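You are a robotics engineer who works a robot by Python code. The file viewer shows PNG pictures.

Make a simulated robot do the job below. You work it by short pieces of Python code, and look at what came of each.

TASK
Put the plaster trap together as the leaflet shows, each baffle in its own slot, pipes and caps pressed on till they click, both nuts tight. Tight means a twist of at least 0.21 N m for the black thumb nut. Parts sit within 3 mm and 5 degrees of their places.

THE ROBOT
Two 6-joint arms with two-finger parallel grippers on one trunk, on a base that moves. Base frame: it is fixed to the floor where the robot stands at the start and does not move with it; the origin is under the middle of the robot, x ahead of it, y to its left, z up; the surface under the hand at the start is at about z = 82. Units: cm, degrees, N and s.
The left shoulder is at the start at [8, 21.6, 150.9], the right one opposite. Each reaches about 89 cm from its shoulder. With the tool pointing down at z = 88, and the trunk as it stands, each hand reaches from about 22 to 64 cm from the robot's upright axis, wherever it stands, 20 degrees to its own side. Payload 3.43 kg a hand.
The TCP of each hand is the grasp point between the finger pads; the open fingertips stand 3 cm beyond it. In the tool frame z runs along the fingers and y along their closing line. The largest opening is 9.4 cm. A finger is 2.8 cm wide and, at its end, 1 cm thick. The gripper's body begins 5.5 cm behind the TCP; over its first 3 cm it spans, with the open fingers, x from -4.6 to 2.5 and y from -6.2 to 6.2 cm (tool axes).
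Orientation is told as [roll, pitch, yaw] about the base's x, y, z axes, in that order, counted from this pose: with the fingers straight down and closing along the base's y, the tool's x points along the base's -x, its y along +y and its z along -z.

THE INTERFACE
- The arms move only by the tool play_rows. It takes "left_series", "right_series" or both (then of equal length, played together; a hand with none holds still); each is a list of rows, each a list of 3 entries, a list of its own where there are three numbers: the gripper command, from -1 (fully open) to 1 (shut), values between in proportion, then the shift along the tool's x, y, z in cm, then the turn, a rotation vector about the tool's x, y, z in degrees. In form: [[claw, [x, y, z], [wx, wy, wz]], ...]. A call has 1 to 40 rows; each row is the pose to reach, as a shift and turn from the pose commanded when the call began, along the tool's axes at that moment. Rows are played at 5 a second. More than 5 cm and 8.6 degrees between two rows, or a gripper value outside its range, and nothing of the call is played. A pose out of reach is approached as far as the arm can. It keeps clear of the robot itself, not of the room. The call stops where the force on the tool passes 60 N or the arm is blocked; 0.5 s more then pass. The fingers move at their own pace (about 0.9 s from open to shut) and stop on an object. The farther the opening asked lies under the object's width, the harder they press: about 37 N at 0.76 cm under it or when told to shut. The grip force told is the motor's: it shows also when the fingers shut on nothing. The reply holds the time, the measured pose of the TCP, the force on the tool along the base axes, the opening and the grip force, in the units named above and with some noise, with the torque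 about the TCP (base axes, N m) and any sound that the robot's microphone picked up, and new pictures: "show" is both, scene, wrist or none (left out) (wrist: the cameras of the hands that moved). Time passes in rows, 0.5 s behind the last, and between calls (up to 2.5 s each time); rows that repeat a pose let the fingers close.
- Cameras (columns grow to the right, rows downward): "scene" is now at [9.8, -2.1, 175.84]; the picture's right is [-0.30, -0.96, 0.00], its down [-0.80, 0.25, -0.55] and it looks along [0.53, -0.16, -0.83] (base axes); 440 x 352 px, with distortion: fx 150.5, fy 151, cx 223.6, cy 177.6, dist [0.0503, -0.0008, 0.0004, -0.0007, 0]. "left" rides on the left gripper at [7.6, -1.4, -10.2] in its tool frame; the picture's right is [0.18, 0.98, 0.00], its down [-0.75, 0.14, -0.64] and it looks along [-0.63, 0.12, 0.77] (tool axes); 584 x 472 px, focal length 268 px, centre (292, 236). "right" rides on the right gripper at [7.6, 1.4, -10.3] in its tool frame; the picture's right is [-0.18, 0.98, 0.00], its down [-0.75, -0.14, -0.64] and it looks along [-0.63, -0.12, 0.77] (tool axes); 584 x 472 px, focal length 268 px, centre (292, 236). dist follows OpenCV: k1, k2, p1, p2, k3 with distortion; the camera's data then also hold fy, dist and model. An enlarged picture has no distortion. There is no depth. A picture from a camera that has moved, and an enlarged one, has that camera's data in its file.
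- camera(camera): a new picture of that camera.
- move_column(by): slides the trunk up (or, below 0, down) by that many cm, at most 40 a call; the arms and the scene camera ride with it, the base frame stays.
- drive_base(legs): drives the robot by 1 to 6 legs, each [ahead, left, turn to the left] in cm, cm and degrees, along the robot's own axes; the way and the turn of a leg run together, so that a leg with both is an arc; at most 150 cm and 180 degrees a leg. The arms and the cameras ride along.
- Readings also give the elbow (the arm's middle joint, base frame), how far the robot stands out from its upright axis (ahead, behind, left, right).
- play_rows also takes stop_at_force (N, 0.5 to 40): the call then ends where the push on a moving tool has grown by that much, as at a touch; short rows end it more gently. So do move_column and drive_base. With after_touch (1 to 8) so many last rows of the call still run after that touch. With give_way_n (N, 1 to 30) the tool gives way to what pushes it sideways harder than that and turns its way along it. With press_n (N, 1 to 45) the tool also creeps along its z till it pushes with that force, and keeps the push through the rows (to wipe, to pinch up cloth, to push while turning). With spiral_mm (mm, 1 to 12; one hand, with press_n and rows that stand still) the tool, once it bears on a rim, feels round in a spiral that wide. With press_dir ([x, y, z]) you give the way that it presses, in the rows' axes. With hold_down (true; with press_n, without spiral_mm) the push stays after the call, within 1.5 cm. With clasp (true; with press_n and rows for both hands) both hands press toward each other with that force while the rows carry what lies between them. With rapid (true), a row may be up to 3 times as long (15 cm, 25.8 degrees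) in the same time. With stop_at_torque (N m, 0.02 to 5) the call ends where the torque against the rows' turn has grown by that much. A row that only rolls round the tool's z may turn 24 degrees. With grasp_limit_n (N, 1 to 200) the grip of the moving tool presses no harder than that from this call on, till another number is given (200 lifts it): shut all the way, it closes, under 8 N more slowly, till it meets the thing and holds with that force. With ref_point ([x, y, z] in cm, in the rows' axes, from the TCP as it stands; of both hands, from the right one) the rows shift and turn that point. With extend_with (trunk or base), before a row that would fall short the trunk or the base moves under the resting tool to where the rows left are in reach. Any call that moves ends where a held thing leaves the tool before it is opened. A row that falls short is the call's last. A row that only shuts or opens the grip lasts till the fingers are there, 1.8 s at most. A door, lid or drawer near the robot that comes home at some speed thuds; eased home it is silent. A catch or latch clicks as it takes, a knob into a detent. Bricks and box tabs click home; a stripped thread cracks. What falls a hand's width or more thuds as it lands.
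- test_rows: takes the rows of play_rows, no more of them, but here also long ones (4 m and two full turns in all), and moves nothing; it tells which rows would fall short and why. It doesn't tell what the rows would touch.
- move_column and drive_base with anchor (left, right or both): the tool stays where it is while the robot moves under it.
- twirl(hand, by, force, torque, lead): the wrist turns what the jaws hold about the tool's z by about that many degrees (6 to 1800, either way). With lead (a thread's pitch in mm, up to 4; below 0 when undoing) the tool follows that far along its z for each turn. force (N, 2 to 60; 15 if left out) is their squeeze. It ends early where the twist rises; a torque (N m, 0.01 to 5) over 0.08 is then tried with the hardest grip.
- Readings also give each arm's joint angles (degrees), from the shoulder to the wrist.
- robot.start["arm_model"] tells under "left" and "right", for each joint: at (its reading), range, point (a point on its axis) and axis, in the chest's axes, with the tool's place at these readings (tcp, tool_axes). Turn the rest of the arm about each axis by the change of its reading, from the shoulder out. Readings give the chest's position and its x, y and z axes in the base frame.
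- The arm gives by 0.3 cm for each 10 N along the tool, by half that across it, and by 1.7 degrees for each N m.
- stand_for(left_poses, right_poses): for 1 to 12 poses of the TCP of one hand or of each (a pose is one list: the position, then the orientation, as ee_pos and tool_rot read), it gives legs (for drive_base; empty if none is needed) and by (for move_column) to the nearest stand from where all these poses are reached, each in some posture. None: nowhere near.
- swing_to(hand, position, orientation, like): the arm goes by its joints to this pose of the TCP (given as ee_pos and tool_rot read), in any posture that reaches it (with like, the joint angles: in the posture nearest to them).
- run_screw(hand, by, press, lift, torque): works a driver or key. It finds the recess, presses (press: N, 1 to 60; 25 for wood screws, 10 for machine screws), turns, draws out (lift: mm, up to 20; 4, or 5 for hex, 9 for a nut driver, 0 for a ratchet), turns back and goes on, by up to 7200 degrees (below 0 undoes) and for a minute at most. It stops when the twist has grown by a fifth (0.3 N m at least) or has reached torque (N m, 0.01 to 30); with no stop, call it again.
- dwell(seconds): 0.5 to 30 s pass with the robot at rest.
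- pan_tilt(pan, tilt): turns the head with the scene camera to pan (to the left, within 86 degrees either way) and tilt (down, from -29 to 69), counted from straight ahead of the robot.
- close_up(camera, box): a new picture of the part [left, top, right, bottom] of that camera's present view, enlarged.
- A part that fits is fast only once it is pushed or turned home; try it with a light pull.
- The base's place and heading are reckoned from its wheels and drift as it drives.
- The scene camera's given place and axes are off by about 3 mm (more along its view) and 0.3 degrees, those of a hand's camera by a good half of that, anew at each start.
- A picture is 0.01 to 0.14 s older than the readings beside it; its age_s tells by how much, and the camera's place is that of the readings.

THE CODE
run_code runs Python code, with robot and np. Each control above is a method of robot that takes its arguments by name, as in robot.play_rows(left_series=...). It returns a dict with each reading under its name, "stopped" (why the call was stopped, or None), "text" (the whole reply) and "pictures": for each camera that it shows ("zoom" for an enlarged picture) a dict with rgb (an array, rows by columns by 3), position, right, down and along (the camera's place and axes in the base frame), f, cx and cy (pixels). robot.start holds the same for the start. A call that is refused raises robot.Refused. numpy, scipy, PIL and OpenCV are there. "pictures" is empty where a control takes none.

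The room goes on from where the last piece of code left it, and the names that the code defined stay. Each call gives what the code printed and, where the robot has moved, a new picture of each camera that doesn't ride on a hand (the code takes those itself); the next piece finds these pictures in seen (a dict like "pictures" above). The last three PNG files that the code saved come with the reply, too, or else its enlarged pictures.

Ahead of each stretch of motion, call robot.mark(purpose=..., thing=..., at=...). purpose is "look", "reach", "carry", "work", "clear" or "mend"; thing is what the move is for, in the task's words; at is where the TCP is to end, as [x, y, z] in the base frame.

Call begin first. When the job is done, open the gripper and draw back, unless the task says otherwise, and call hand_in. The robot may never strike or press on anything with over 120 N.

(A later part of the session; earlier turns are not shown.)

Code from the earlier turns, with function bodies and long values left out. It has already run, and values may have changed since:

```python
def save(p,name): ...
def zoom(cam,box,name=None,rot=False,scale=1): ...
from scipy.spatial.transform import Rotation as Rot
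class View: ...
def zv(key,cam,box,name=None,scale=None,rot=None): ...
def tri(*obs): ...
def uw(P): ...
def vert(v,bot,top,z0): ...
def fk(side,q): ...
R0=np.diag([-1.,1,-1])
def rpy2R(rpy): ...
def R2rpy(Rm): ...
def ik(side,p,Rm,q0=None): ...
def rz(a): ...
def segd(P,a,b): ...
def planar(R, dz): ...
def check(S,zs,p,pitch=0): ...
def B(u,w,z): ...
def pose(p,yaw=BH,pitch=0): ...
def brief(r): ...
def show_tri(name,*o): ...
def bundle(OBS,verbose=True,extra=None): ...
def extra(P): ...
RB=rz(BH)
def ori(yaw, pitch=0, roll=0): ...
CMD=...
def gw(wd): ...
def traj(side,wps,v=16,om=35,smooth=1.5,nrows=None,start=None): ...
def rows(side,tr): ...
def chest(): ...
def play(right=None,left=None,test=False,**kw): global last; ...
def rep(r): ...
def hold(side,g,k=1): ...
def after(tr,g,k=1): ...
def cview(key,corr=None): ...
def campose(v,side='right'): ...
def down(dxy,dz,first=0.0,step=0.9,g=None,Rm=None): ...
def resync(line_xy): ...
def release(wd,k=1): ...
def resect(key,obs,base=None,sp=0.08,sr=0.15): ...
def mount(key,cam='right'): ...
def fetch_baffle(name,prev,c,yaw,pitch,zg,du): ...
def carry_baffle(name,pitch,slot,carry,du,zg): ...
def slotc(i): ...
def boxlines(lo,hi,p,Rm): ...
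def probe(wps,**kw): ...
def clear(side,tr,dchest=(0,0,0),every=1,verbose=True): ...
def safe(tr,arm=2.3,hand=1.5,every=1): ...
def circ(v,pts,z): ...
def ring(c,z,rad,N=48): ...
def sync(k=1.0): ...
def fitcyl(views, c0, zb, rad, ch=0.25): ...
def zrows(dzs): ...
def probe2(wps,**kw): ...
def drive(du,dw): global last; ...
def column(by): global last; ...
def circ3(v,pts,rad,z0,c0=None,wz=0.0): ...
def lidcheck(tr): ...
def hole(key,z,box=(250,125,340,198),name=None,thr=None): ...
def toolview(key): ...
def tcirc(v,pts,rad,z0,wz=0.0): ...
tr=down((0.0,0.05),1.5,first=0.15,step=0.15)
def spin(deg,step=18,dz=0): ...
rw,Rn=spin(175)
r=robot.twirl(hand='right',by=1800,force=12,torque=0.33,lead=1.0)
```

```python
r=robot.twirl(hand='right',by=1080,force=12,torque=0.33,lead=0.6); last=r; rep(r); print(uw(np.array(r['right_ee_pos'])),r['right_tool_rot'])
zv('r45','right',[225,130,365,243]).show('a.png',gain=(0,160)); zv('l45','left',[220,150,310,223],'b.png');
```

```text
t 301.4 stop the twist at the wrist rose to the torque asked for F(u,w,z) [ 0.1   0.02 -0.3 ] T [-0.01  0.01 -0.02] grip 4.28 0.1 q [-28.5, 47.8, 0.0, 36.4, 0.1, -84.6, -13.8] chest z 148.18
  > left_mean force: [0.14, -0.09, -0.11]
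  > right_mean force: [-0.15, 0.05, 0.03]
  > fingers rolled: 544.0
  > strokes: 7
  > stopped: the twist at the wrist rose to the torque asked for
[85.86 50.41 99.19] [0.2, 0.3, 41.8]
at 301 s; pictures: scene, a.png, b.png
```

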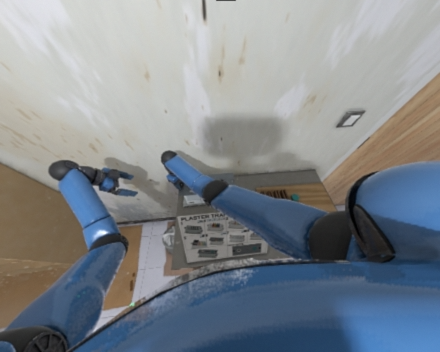

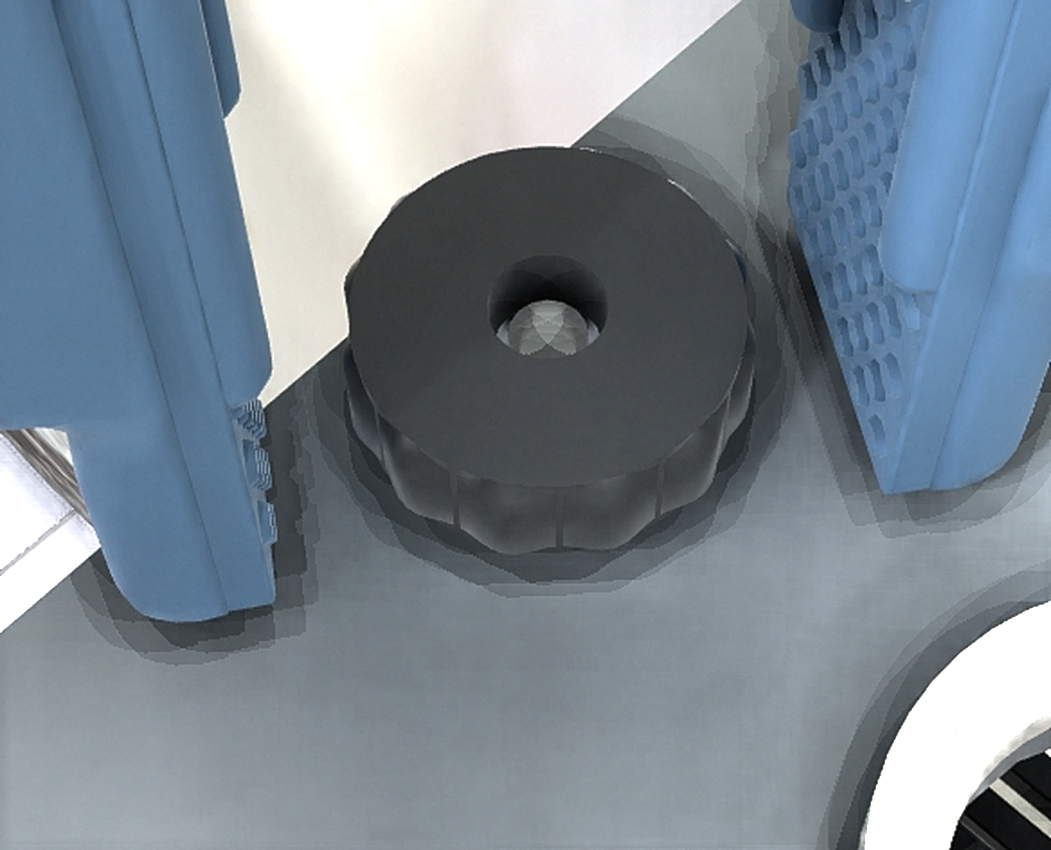

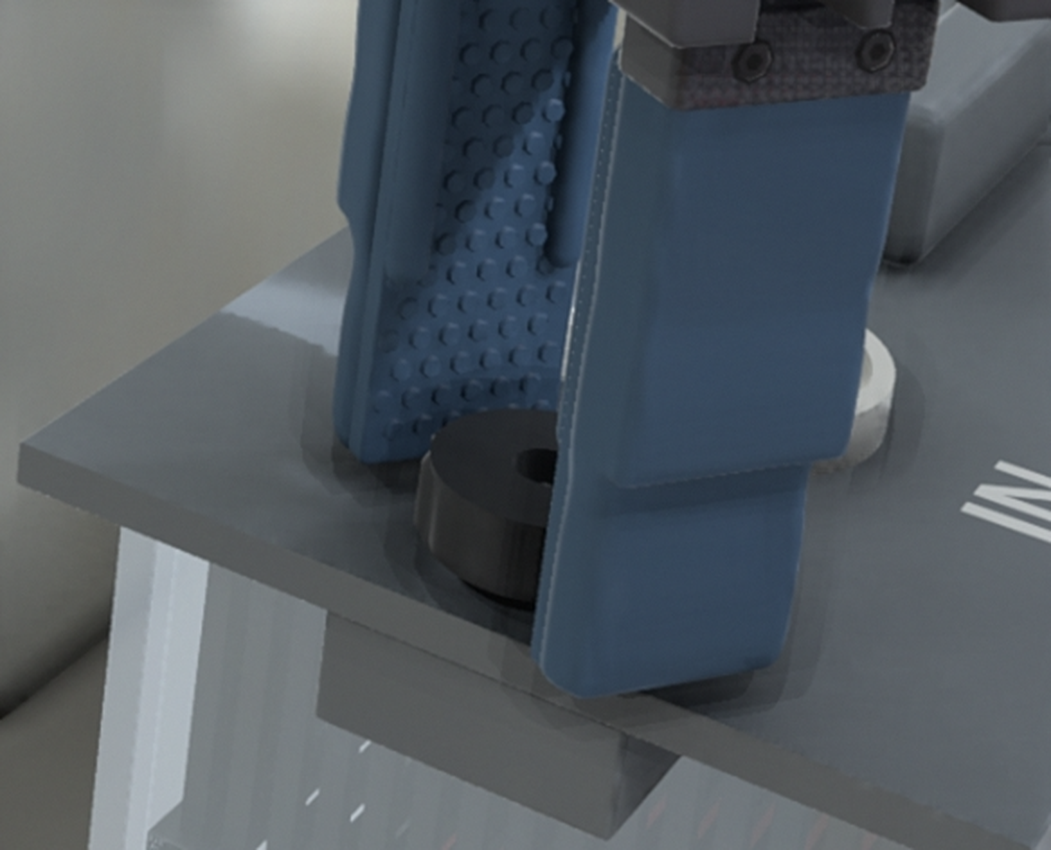

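```python
print(last['trunk travel left (down, up)'])
CMD['right']=[np.array(last['right_ee_pos'],float),rz(last['right_tool_rot'][2]-0.2)@Rot.from_rotvec([0,0,0]).as_matrix()@R0,gw(4.3)]
up=last['trunk travel left (down, up)'][1]
robot.mark(purpose='clear',thing='thumb nut',at=(CMD['right'][0]+[0,0,up]).tolist())
r=column(float(up))
robot.mark(purpose='reach',thing='second thumb nut',at=B(70.6,-4,86.3).tolist())
r=drive(-1.1,-7.3)
zv('l46','left',[215,95,305,168],'a.png');
```

```text
[-81.3, 2.7]
right [ 85.79  50.33 101.77] off [-0.07 -0.08 -0.12]
left [ 78.98  71.16 113.49] off [ 0.02 -0.13 -0.09]
t 302.4 stop None F(u,w,z) [ 0.66  0.27 -0.5 ] T [-0.03  0.   -0.01] grip 4.28 0.1 q [-28.5, 47.9, 0.0, 36.1, 0.1, -84.4, -13.9] chest z 150.79
moved [-1.53 -7.47  0.  ] turn -0.09999999999999998
right [ 84.39  42.71 101.95] off [ 0.02 -0.13  0.06] [0.03 0.22 0.3 ]
left [ 77.54  63.54 113.85] off [ 0.03 -0.19  0.27] [ 0.07 -0.16 -0.01]
t 304.1 stop None F(u,w,z) [-0.08 -1.36 -0.1 ] T [0.02 0.   0.03] grip 4.28 0.1 q [-28.4, 47.9, 0.0, 36.2, 0.1, -84.4, -13.9] chest z 150.87
at 304 s; pictures: scene, a.png
```

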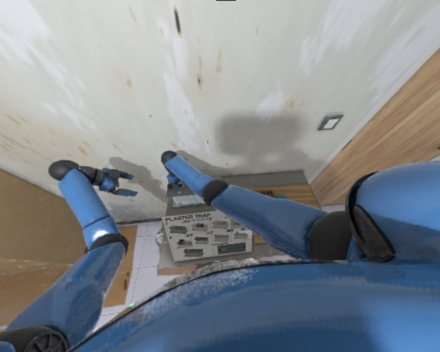

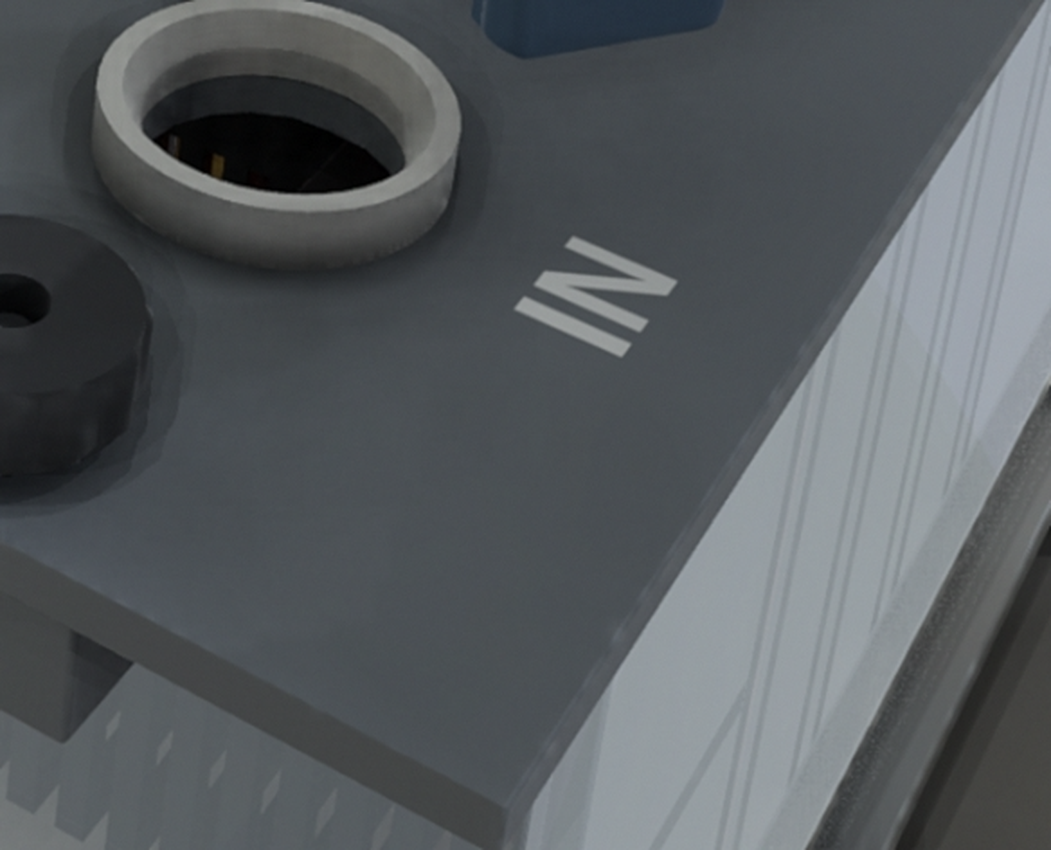

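```python
sync(); q=uw(CMD['right'][0])
tr=traj('right',[(B(85,39,103.6),),(B(87,20,105),),(B(86,5,104.5),),(B(77,-4.5,99.5),ori(60),gw(4.6)),(B(71.5,-4.5,94),),(B(70.6,-4.05,90.9),)],v=18,om=40,smooth=1.3)
safe(tr)
r=play(right=tr)
zv('r47','right',[250,115,340,188]).show('a.png',gain=(0,130)); zv('l47','left',[250,100,340,173],'b.png'); zv('s47','scene',[170,170,230,218],'c.png');
```

```text
right rows 20 ik err 0.00 arm clear 4.0 (row 10) hand clear 7.5 ext 66.5 wrist -109 roll -72..-14
right at [70.67 -3.41 90.92] off [0.07 0.64 0.02] rot off [-0.43  0.25  0.18]
t 308.5 stop None F(u,w,z) [-0.51 -0.02 -0.3 ] T [ 0.   -0.02  0.03] grip 4.67 0.1 q [24.5, -5.4, 0.0, 96.9, -0.4, -91.6, -71.3] chest z 150.89
  > right joints allow a turn about the tool's z of: [240.0, -100.0]
at 308 s; pictures: scene, a.png, b.png, c.png
```

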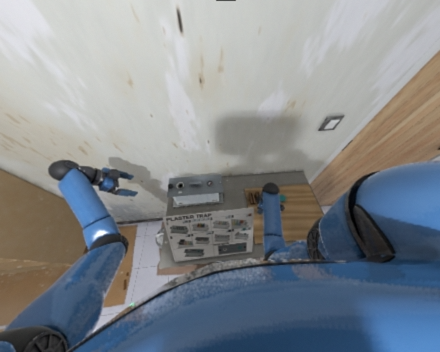

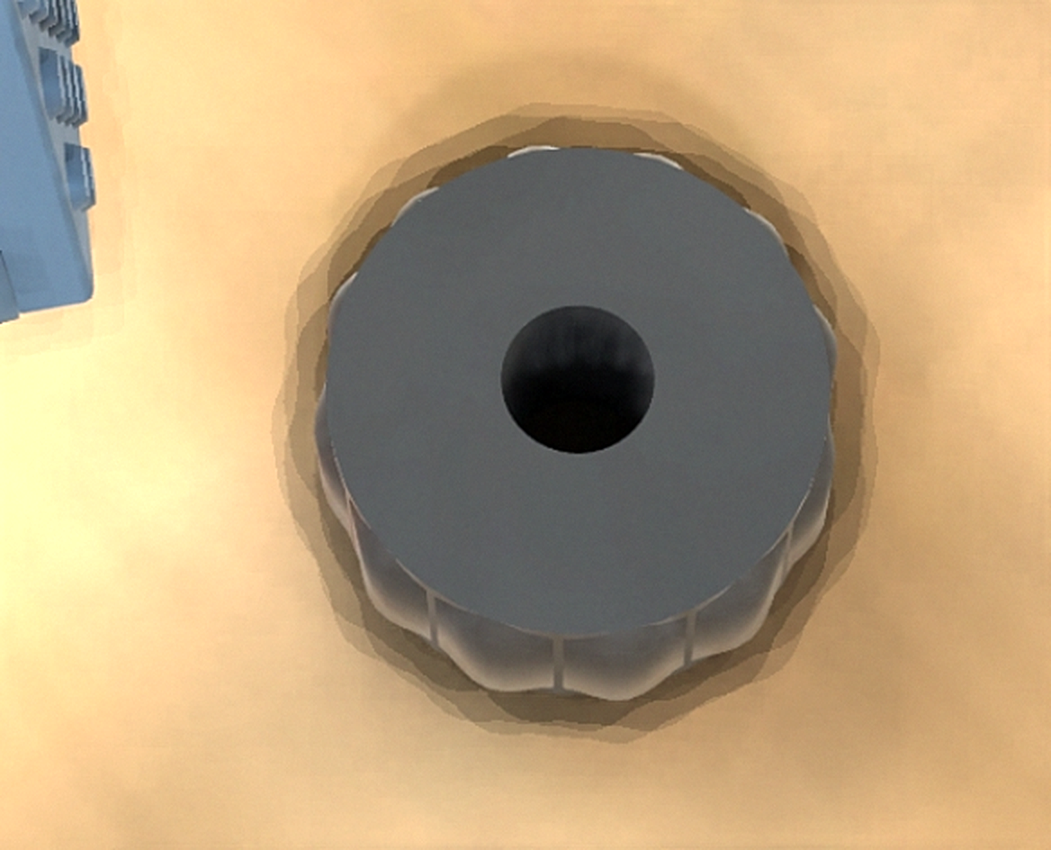

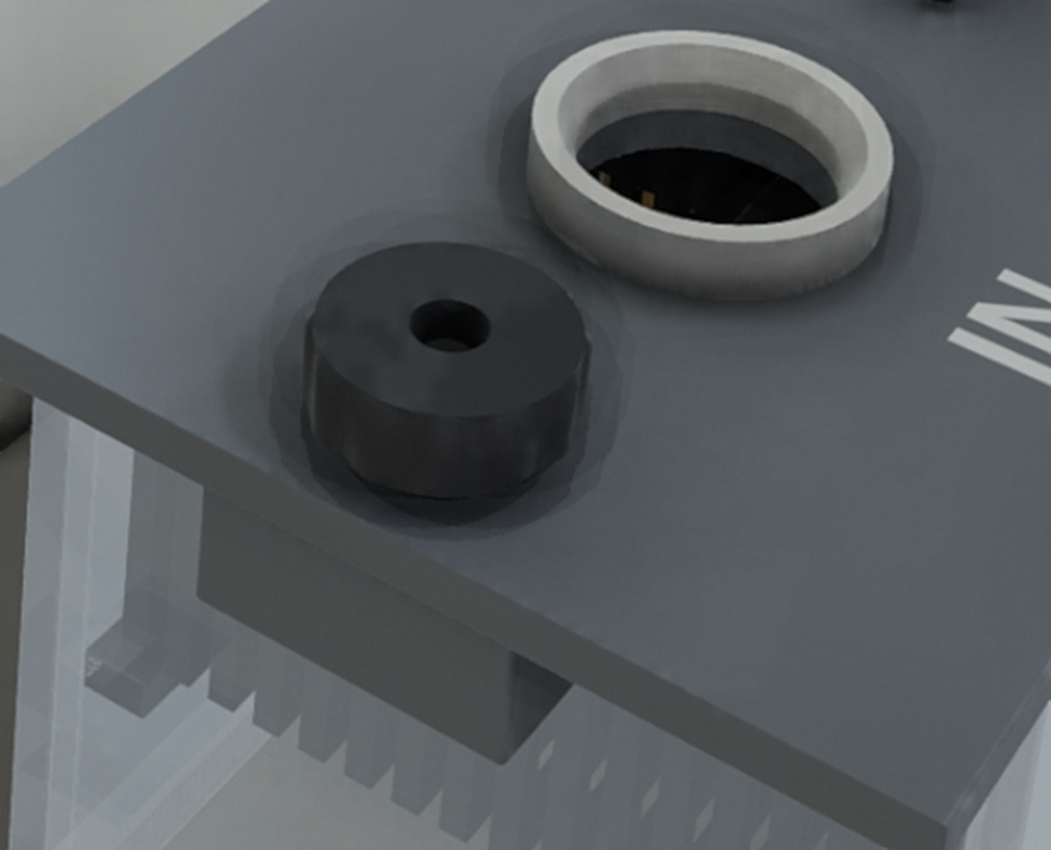

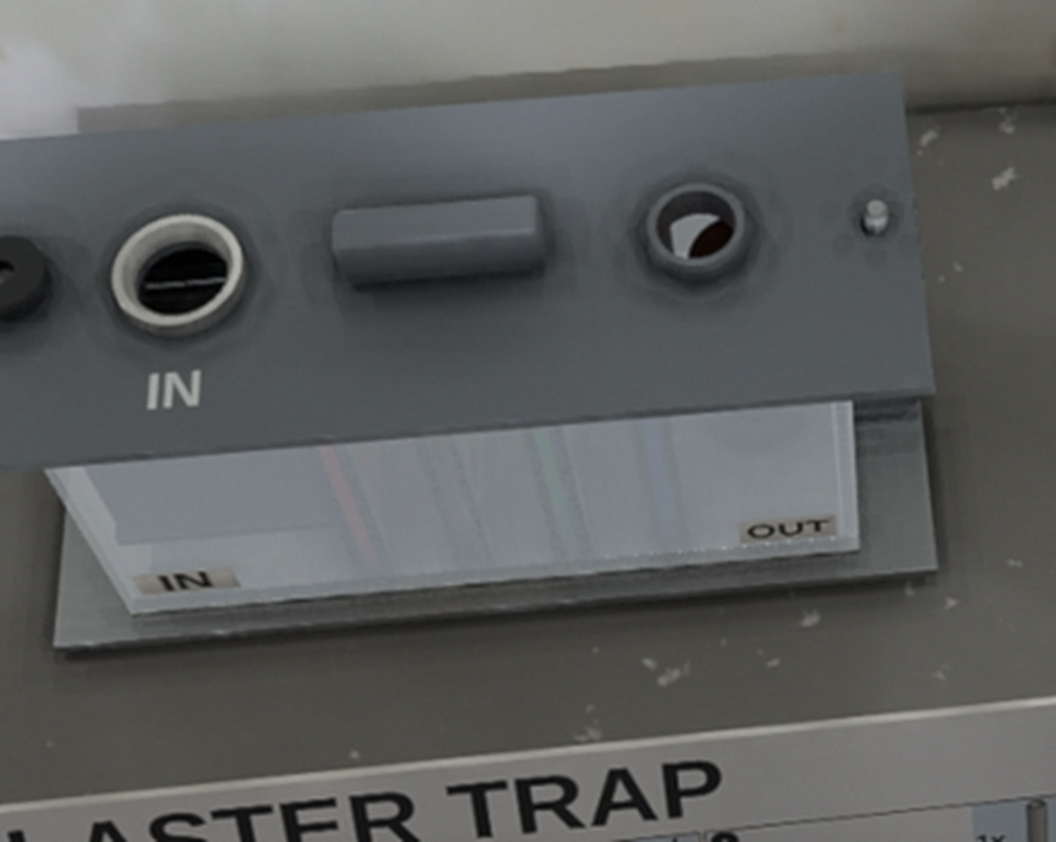

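```python
def syncR():
    Rm=rpy2R(last['right_tool_rot']); d=Rot.from_matrix(Rm@CMD['right'][1].T).as_rotvec()*0.75
    CMD['right'][1]=Rot.from_rotvec(d).as_matrix()@CMD['right'][1]
syncR(); sync()
vt=toolview('r47'); x,e=tcirc(vt,[(328,385),(832,380),(585,148),(559,637),(400,215),(755,215),(431,592),(691,609),(350,500),(793,523)],1.443,6.5); print(x,e)
p,Rm,g=CMD['right']; Pn=p+Rm@(x+[0.04,0.05,0]); print(uw(Pn),uw(mount('r47').atz(578,379,84.45)))
g0=B(*uw(Pn)[:2],86.4); 
tr=traj('right',[(g0+[0,0,2.5],ori(60),gw(4.4)),(g0,None,gw(4.0))],v=7,smooth=0.4); safe(tr)
r=play(right=tr)
zv('r48','right',[225,130,365,243]).show('a.png',gain=(0,130))
```

```text
[ 0.55 -0.02  6.58] 0.020321400933496214
[70.41 -3.97 84.32] [70.62 -4.01 84.45]
right rows 6 ik err 0.00 arm clear 3.3 (row 5) hand clear 7.1 ext 54.3 wrist -91 roll -72..-71
right at [70.14 -4.11 86.36] off [-0.28 -0.14 -0.04] rot off [-0.04  0.14  0.18]
t 310.7 stop None F(u,w,z) [-1.21 -0.51 -0.4 ] T [-0.01 -0.   -0.01] grip 4.09 0.0 q [26.1, -4.8, 0.0, 88.1, 0.0, -83.4, -73.0] chest z 150.89
  > right joints allow a turn about the tool's z of: [240.0, -100.0]
at 311 s; pictures: scene, a.png
```

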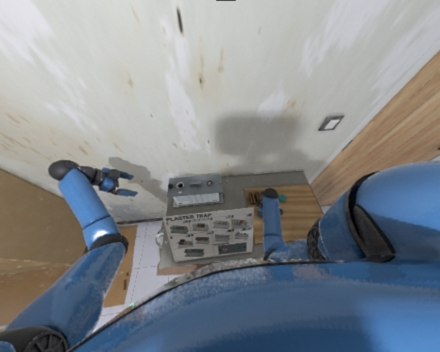

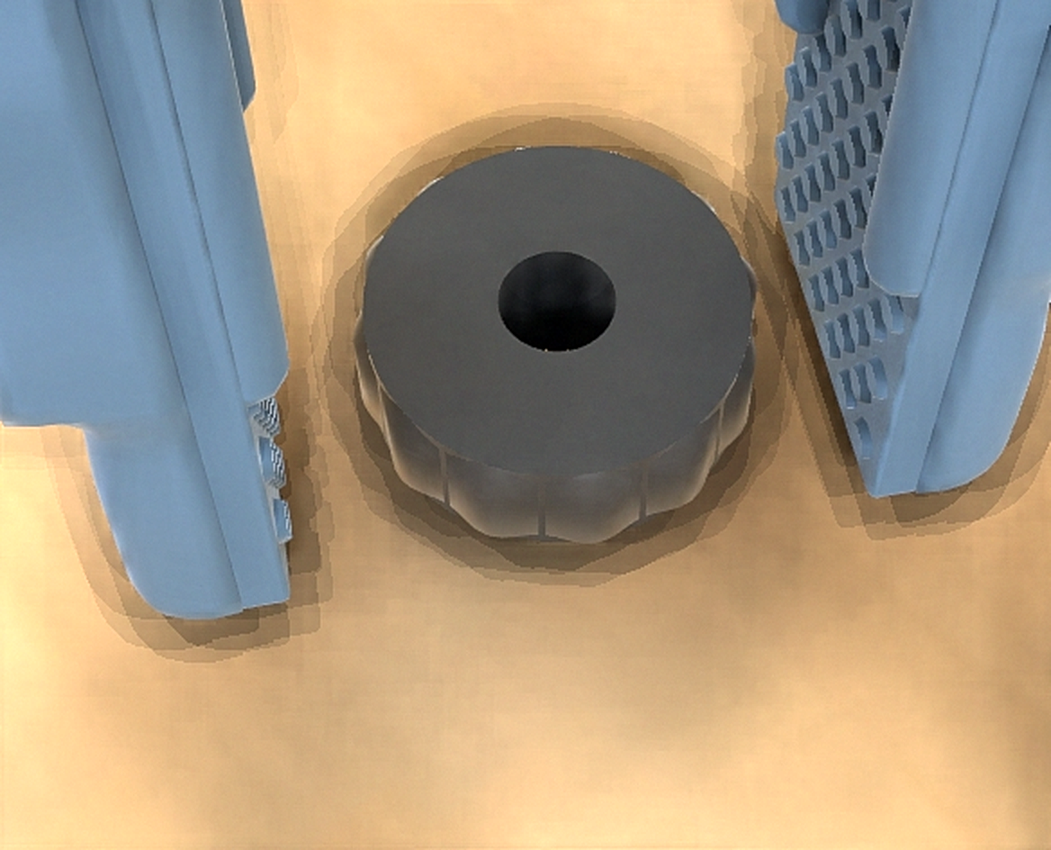

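```python
vt=toolview('r48'); x,e=tcirc(vt,[(363,305),(752,305),(560,146),(541,475),(410,205),(705,203),(442,447),(643,463),(720,405)],1.443,1.95); print(x,e,vt.atz(557,301,x[2]))
p,Rm,g=CMD['right']; dx=np.array([x[0]+0.02,x[1]+0.04,0]); p1=p+Rm@dx; print(uw(Rm@dx))
r=play(right=[(p1,Rm,g),(p1,Rm,1.0),(p1,Rm,1.0)],grasp_limit_n=7)
zv('r49','right',[225,130,365,243]).show('a.png',gain=(0,130))
assert 2.6<r['right_gripper_width']<3.1
sync(0.7); q=uw(CMD['right'][0])
tgt=B(86.5,20.4,103.2)
tr=traj('right',[(B(q[0],q[1]-0.3,91),),(B(76,-4.5,98.5),ori(70)),(B(85,4,104),ori(88)),(B(87,15,104.3),ori(102)),(tgt,)],v=17,om=40,smooth=1.3)
safe(tr)
robot.mark(purpose='carry',thing='second thumb nut',at=B(86.5,20.4,100).tolist())
r=play(right=tr)
zv('r50','right',[225,85,365,198],'b.png'); zv('l50','left',[195,175,265,232],'c.png');
```

```text
[-0.29 -0.15  2.17] 0.016153060462511304 [-0.3  -0.15  2.17]
[0.24 0.18 0.  ]
right at [70.5  -4.03 86.6 ] off [-0.15 -0.24  0.2 ] rot off [-0.12  0.19  0.18]
t 312.8 stop None F(u,w,z) [-0.44 -0.31  0.5 ] T [0.03 0.01 0.04] grip 2.83 8.6 q [25.7, -4.4, 0.0, 87.7, 0.0, -83.4, -72.5] chest z 150.89
  > left_mean force: [0.19, 0.17, 0.39]
  > right_mean force: [-0.14, -0.2, 0.37]
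  > right joints allow a turn about the tool's z of: [240.0, -100.0]
right rows 15 ik err 0.00 arm clear 3.4 (row 0) hand clear 7.5 ext 57.2 wrist -109 roll -87..-72
right at [ 86.58  20.21 103.24] off [ 0.08 -0.19  0.04] rot off [-0.14  0.17  0.08]
t 316.3 stop None F(u,w,z) [-0.9  -0.53  0.6 ] T [0.   0.02 0.01] grip 2.83 8.7 q [-6.9, 25.1, 0.0, 79.0, 0.0, -104.3, -81.8] chest z 150.89
  > right joints allow a turn about the tool's z of: [250.0, -90.0]
at 316 s; pictures: scene, a.png, b.png, c.png
```

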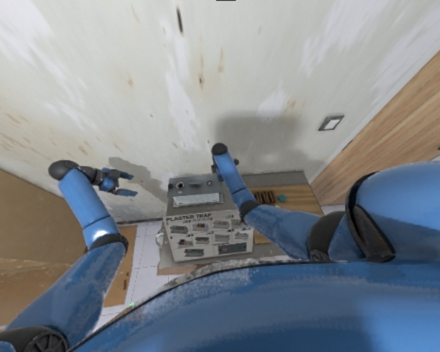

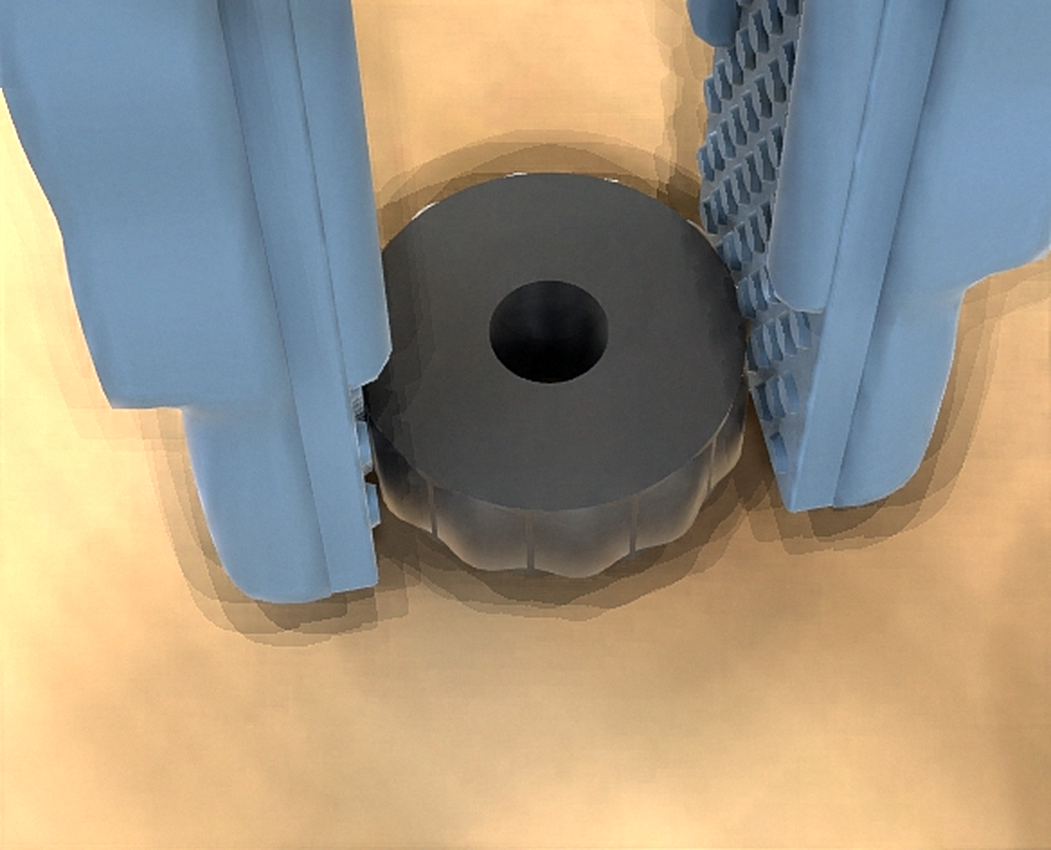

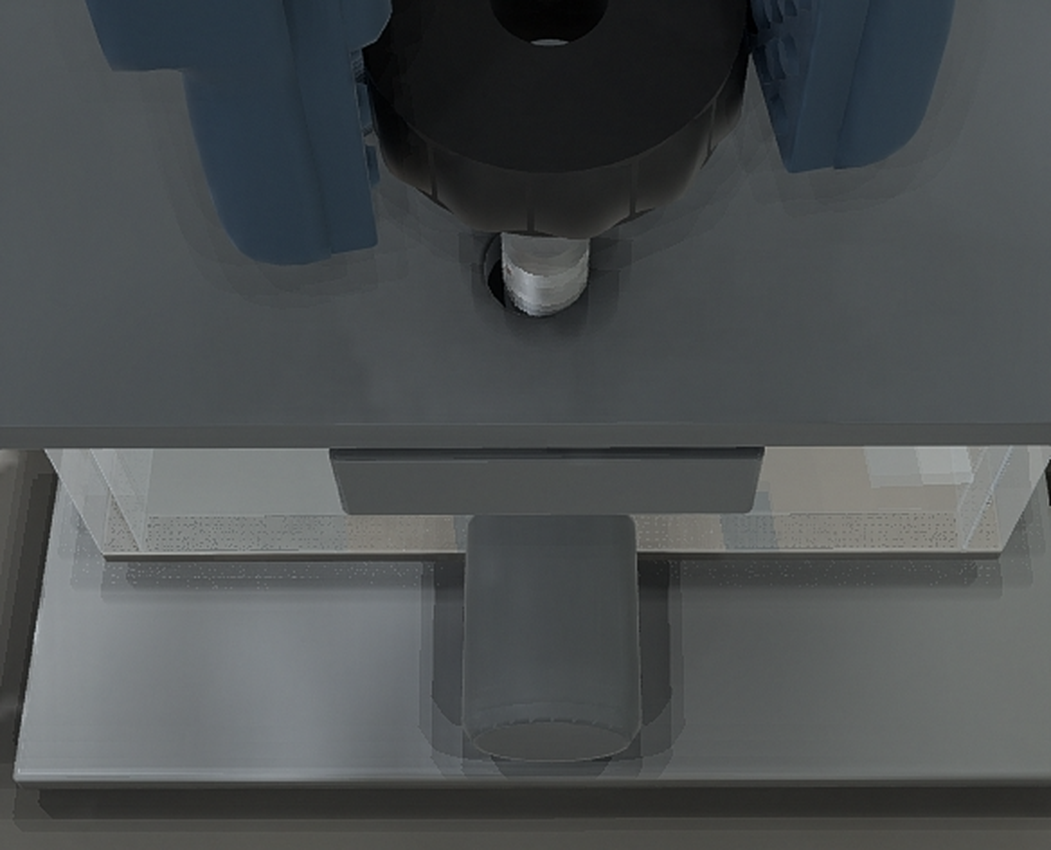

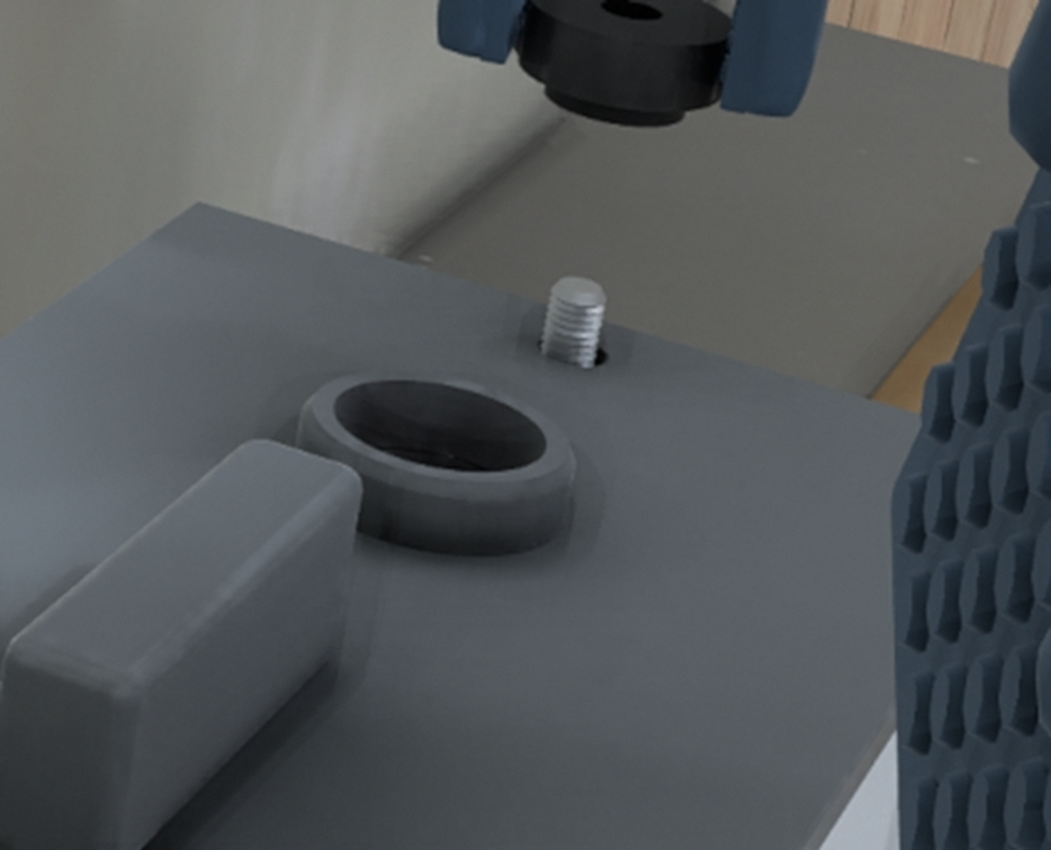

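```python
vt=toolview('r49'); x,e=tcirc(vt,[(548,172),(531,510),(440,205),(690,222),(430,480),(633,496),(713,440),(746,335)],1.443,2.15); print(x,e); NUT=vt.atz(549,331,x[2]); print(NUT)
vt=toolview('r50'); Rm=CMD['right'][1]; S_=vt.atz(546,224,6.46); off=uw(Rm@(S_-NUT)); print(S_,off)
vl=resect('l50',{'studO':(578,288)},mount('l50','left'),sp=0.2)
nb=uw(vl.atz(632,9,103.24-x[2])); d=RB.T@vl.ray(632,9); nn=np.array([-d[1],d[0]])/np.hypot(d[0],d[1]); side=(uw(vl.atz(578,288,96.78))[:2]-nb[:2])@nn; print('sideways',nn,side,'by right cam',off[:2]@nn)
assert np.abs(off[:2]).max()<0.5
o2=off[:2]+nn*(side-off[:2]@nn)*0.5
p=CMD['right'][0]; tr=traj('right',[(p+B(o2[0],o2[1],-2.0),)],v=6); safe(tr); r=play(right=tr)
zv('l51','left',[195,165,265,222],'a.png'); zv('r51','right',[225,85,365,198],'b.png');
```

```text
[-0.05 -0.05  2.18] 0.02009329462428222
[-0.06 -0.04  2.18]
[-0.31 -0.05  6.46] [-0.04  0.24 -4.28]
l50 resect [ 0.04  0.01 -0.02  0.01 -0.01  0.02] max px 0.0
sideways [0.96 0.27] 0.013868462694557923 by right cam 0.026514384762157773
right rows 4 ik err 0.00 arm clear 4.2 (row 3) hand clear 17.5 ext 58.2 wrist -104 roll -82..-81
right at [ 86.5   20.4  101.28] off [ 0.05 -0.24  0.08] rot off [-0.14  0.17  0.08]
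t 317.5 stop None F(u,w,z) [ 0.31 -0.44  0.6 ] T [ 0.02  0.   -0.04] grip 2.83 9.2 q [-7.0, 24.7, 0.0, 76.0, 0.0, -100.9, -81.7] chest z 150.89
  > right joints allow a turn about the tool's z of: [250.0, -90.0]
at 317 s; pictures: scene, a.png, b.png
```

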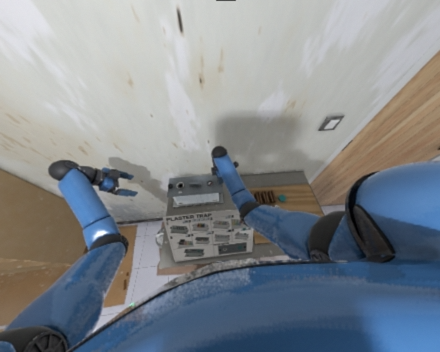

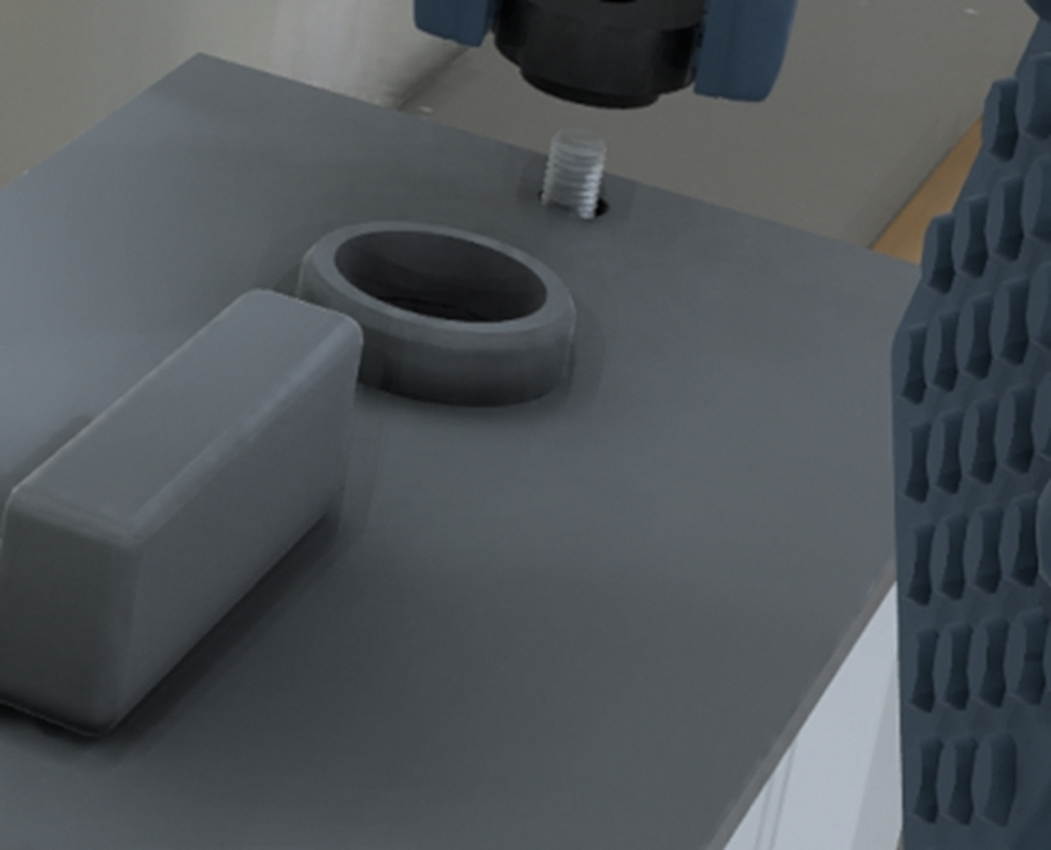

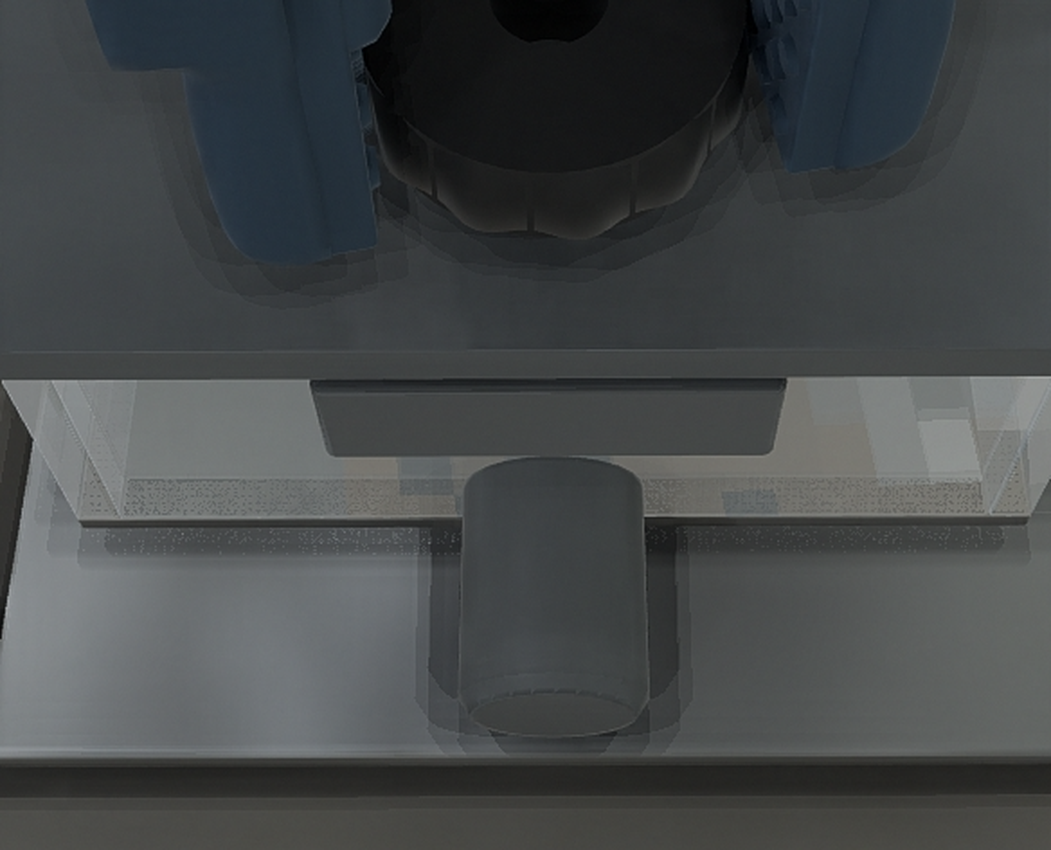

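```python
a=np.array([toolview('r50').atz(*p,9.64) for p in ((343,513),(755,513))]); b=np.array([toolview('r51').atz(*p,9.64-1.96) for p in ((328,456),(773,453))]); print(a,b)
rem=uw(Rm@(S_+(b-a).mean(0)-NUT)); print(rem)
vl=resect('l51',{'studO':(578,138)},mount('l51','left'),sp=0.2)
nb=uw(vl.atz(590,80,97.65)); side=(uw(vl.atz(578,138,96.78))[:2]-nb[:2])@nn; print(side,rem[:2]@nn)
assert np.abs(rem[:2]).max()<0.2
tr=down(rem[:2],1.5,first=0.15,step=0.15); safe(tr)
r=play(right=tr,stop_at_force=3)
zv('r52','right',[225,130,365,243]).show('a.png',gain=(0,130)); zv('l52','left',[195,165,265,222],'b.png');
```

```text
[[ 0.81  2.18  9.64]
 [ 1.55 -1.78  9.64]] [[ 0.96  2.17  7.68]
 [ 1.67 -1.76  7.68]]
[-0.02  0.11 -2.32]
l51 resect [ 0.04  0.01 -0.02  0.02 -0.01  0.02] max px 0.0
0.013596305138603082 0.010973271471271535
right rows 11 ik err 0.00 arm clear 3.9 (row 10) hand clear 17.5 ext 59.0 wrist -100 roll -81..-81
right at [ 86.46  20.64 100.45] off [ 0.03 -0.11  0.75] rot off [-0.14  0.17  0.08]
t 319.7 stop stopped in row 9 (right hand): the force on the tool changed by as much as was asked; the commanded pose now lies on the row's line, as far along as the tool got F(u,w,z) [-0.15 -0.65  0.9 ] T [0.   0.02 0.01] grip 2.83 9.0 q [-7.4, 24.8, 0.0, 74.5, 0.0, -99.5, -81.3] chest z 150.89
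  > right joints allow a turn about the tool's z of: [250.0, -90.0]
  > stopped in row 9 (right hand): the force on the tool changed by as much as was asked; the commanded pose now lies on the row's line, as far along as the tool got
at 320 s; pictures: scene, a.png, b.png
```

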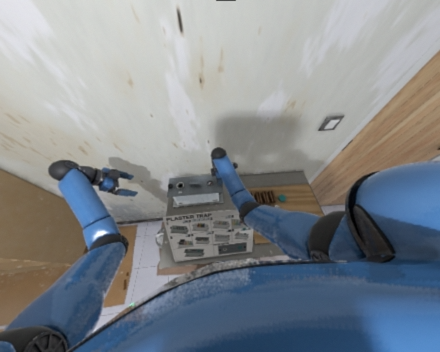

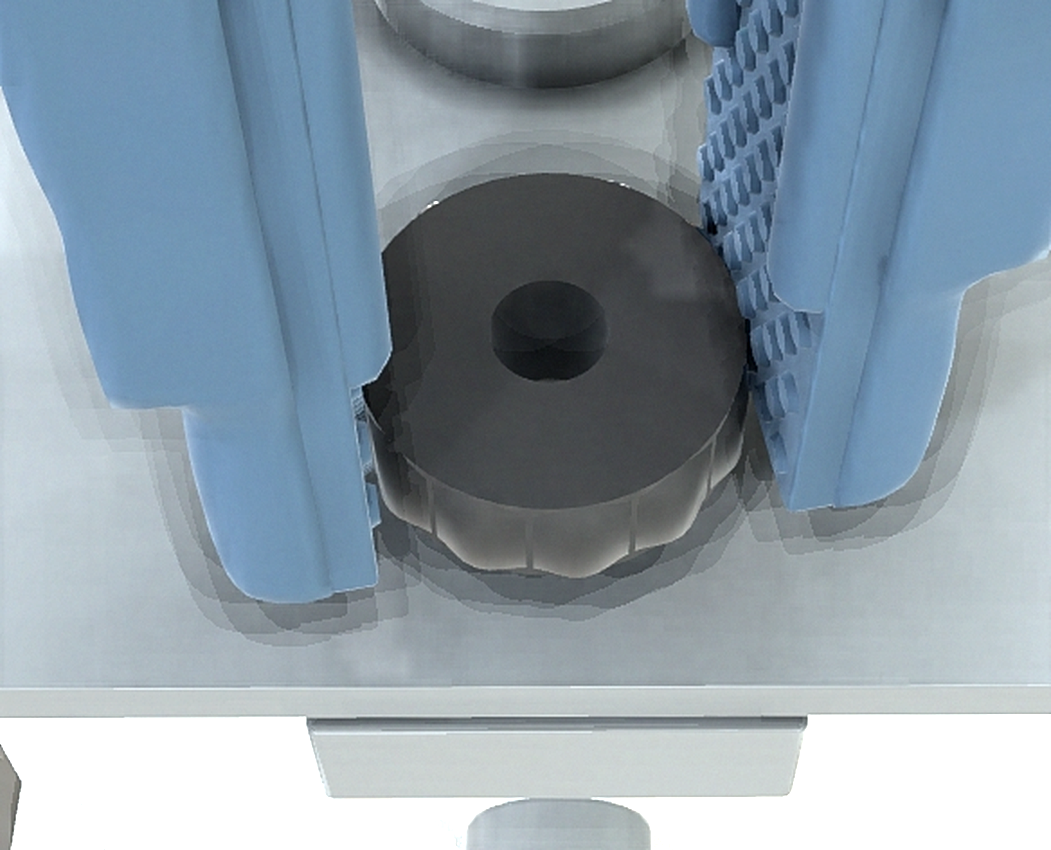

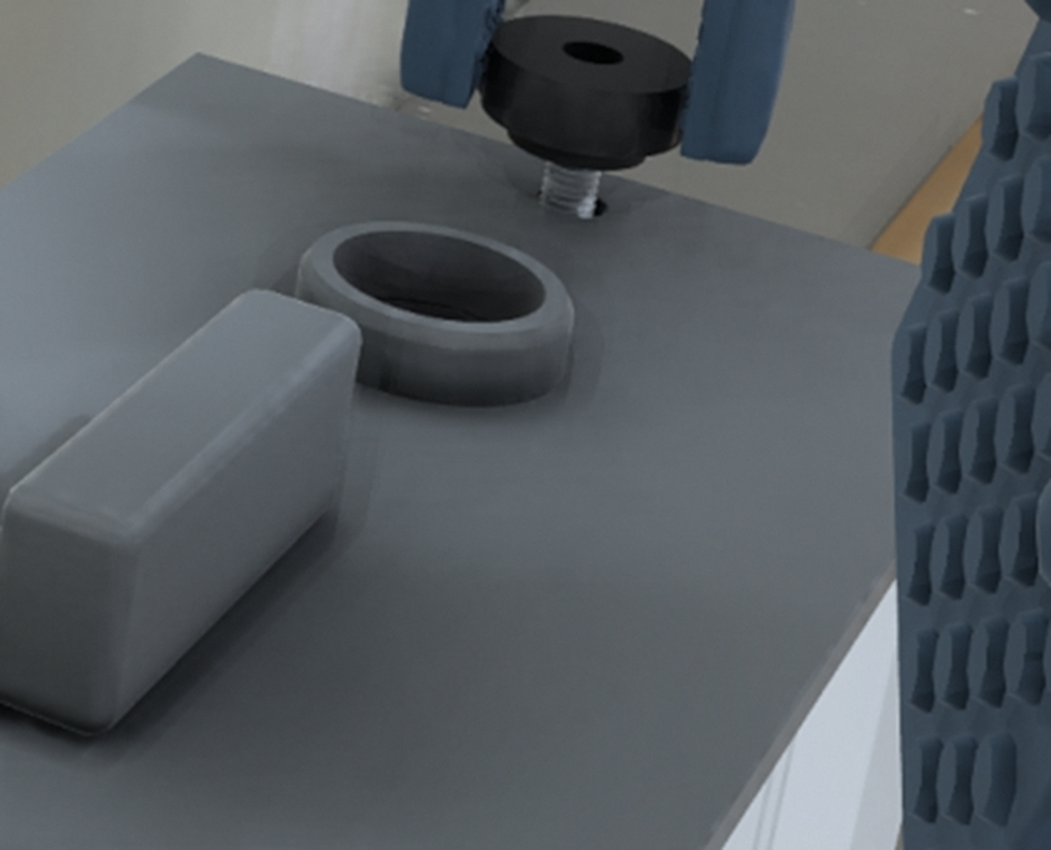

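```python
c_=np.array([toolview('r52').atz(*p,9.64-1.96-0.83) for p in ((328,796),(792,794))]); print(c_)
rem=uw(Rm@(S_+(c_-a).mean(0)-NUT)); print(rem)
vl=resect('l52',{},vl); print(uw(vl.atz(592,53,98.27)), uw(vl.atz(578,138,96.78)))
print(tcirc(toolview('r52'),[(400,30),(450,68),(520,87),(600,83),(660,60)],1.9,4.7))
```

```text
[[ 1.28  2.14  6.85]
 [ 2.   -1.77  6.85]]
[ 0.07 -0.21 -1.49]
[86.53 21.03 98.27] [86.62 20.59 96.78]
(array([  9.47,   2.07, -10.41]), np.float64(1.4432899320127035e-14))
at 320 s; pictures: none, as the robot has not moved
```

```python
resync(uw(tr[-1][0])[:2])
p,Rm,g=CMD['right']
tr=[(p+B(0.07,-0.24,0)*k,Rm,g) for k in (0.35,0.7,1,1,1,1)]
r=play(right=tr,press_n=2.5)
zv('r53','right',[225,130,365,243]).show('a.png',gain=(0,130)); zv('l53','left',[195,165,265,222],'b.png');
```

```text
right at [ 86.64  20.31 100.11] off [ 0.12 -0.14 -0.34] rot off [-0.14  0.17  0.08]
t 321.4 stop None F(u,w,z) [0.39 0.1  0.9 ] T [-0.03 -0.01  0.03] grip 2.83 8.9 q [-7.1, 24.6, 0.0, 74.3, 0.0, -99.1, -81.7] chest z 150.89
  > left_mean force: [-0.14, 0.08, -0.09]
  > right_mean force: [0.24, 0.3, -0.14]
  > right joints allow a turn about the tool's z of: [250.0, -90.0]
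at 321 s; pictures: scene, a.png, b.png
```

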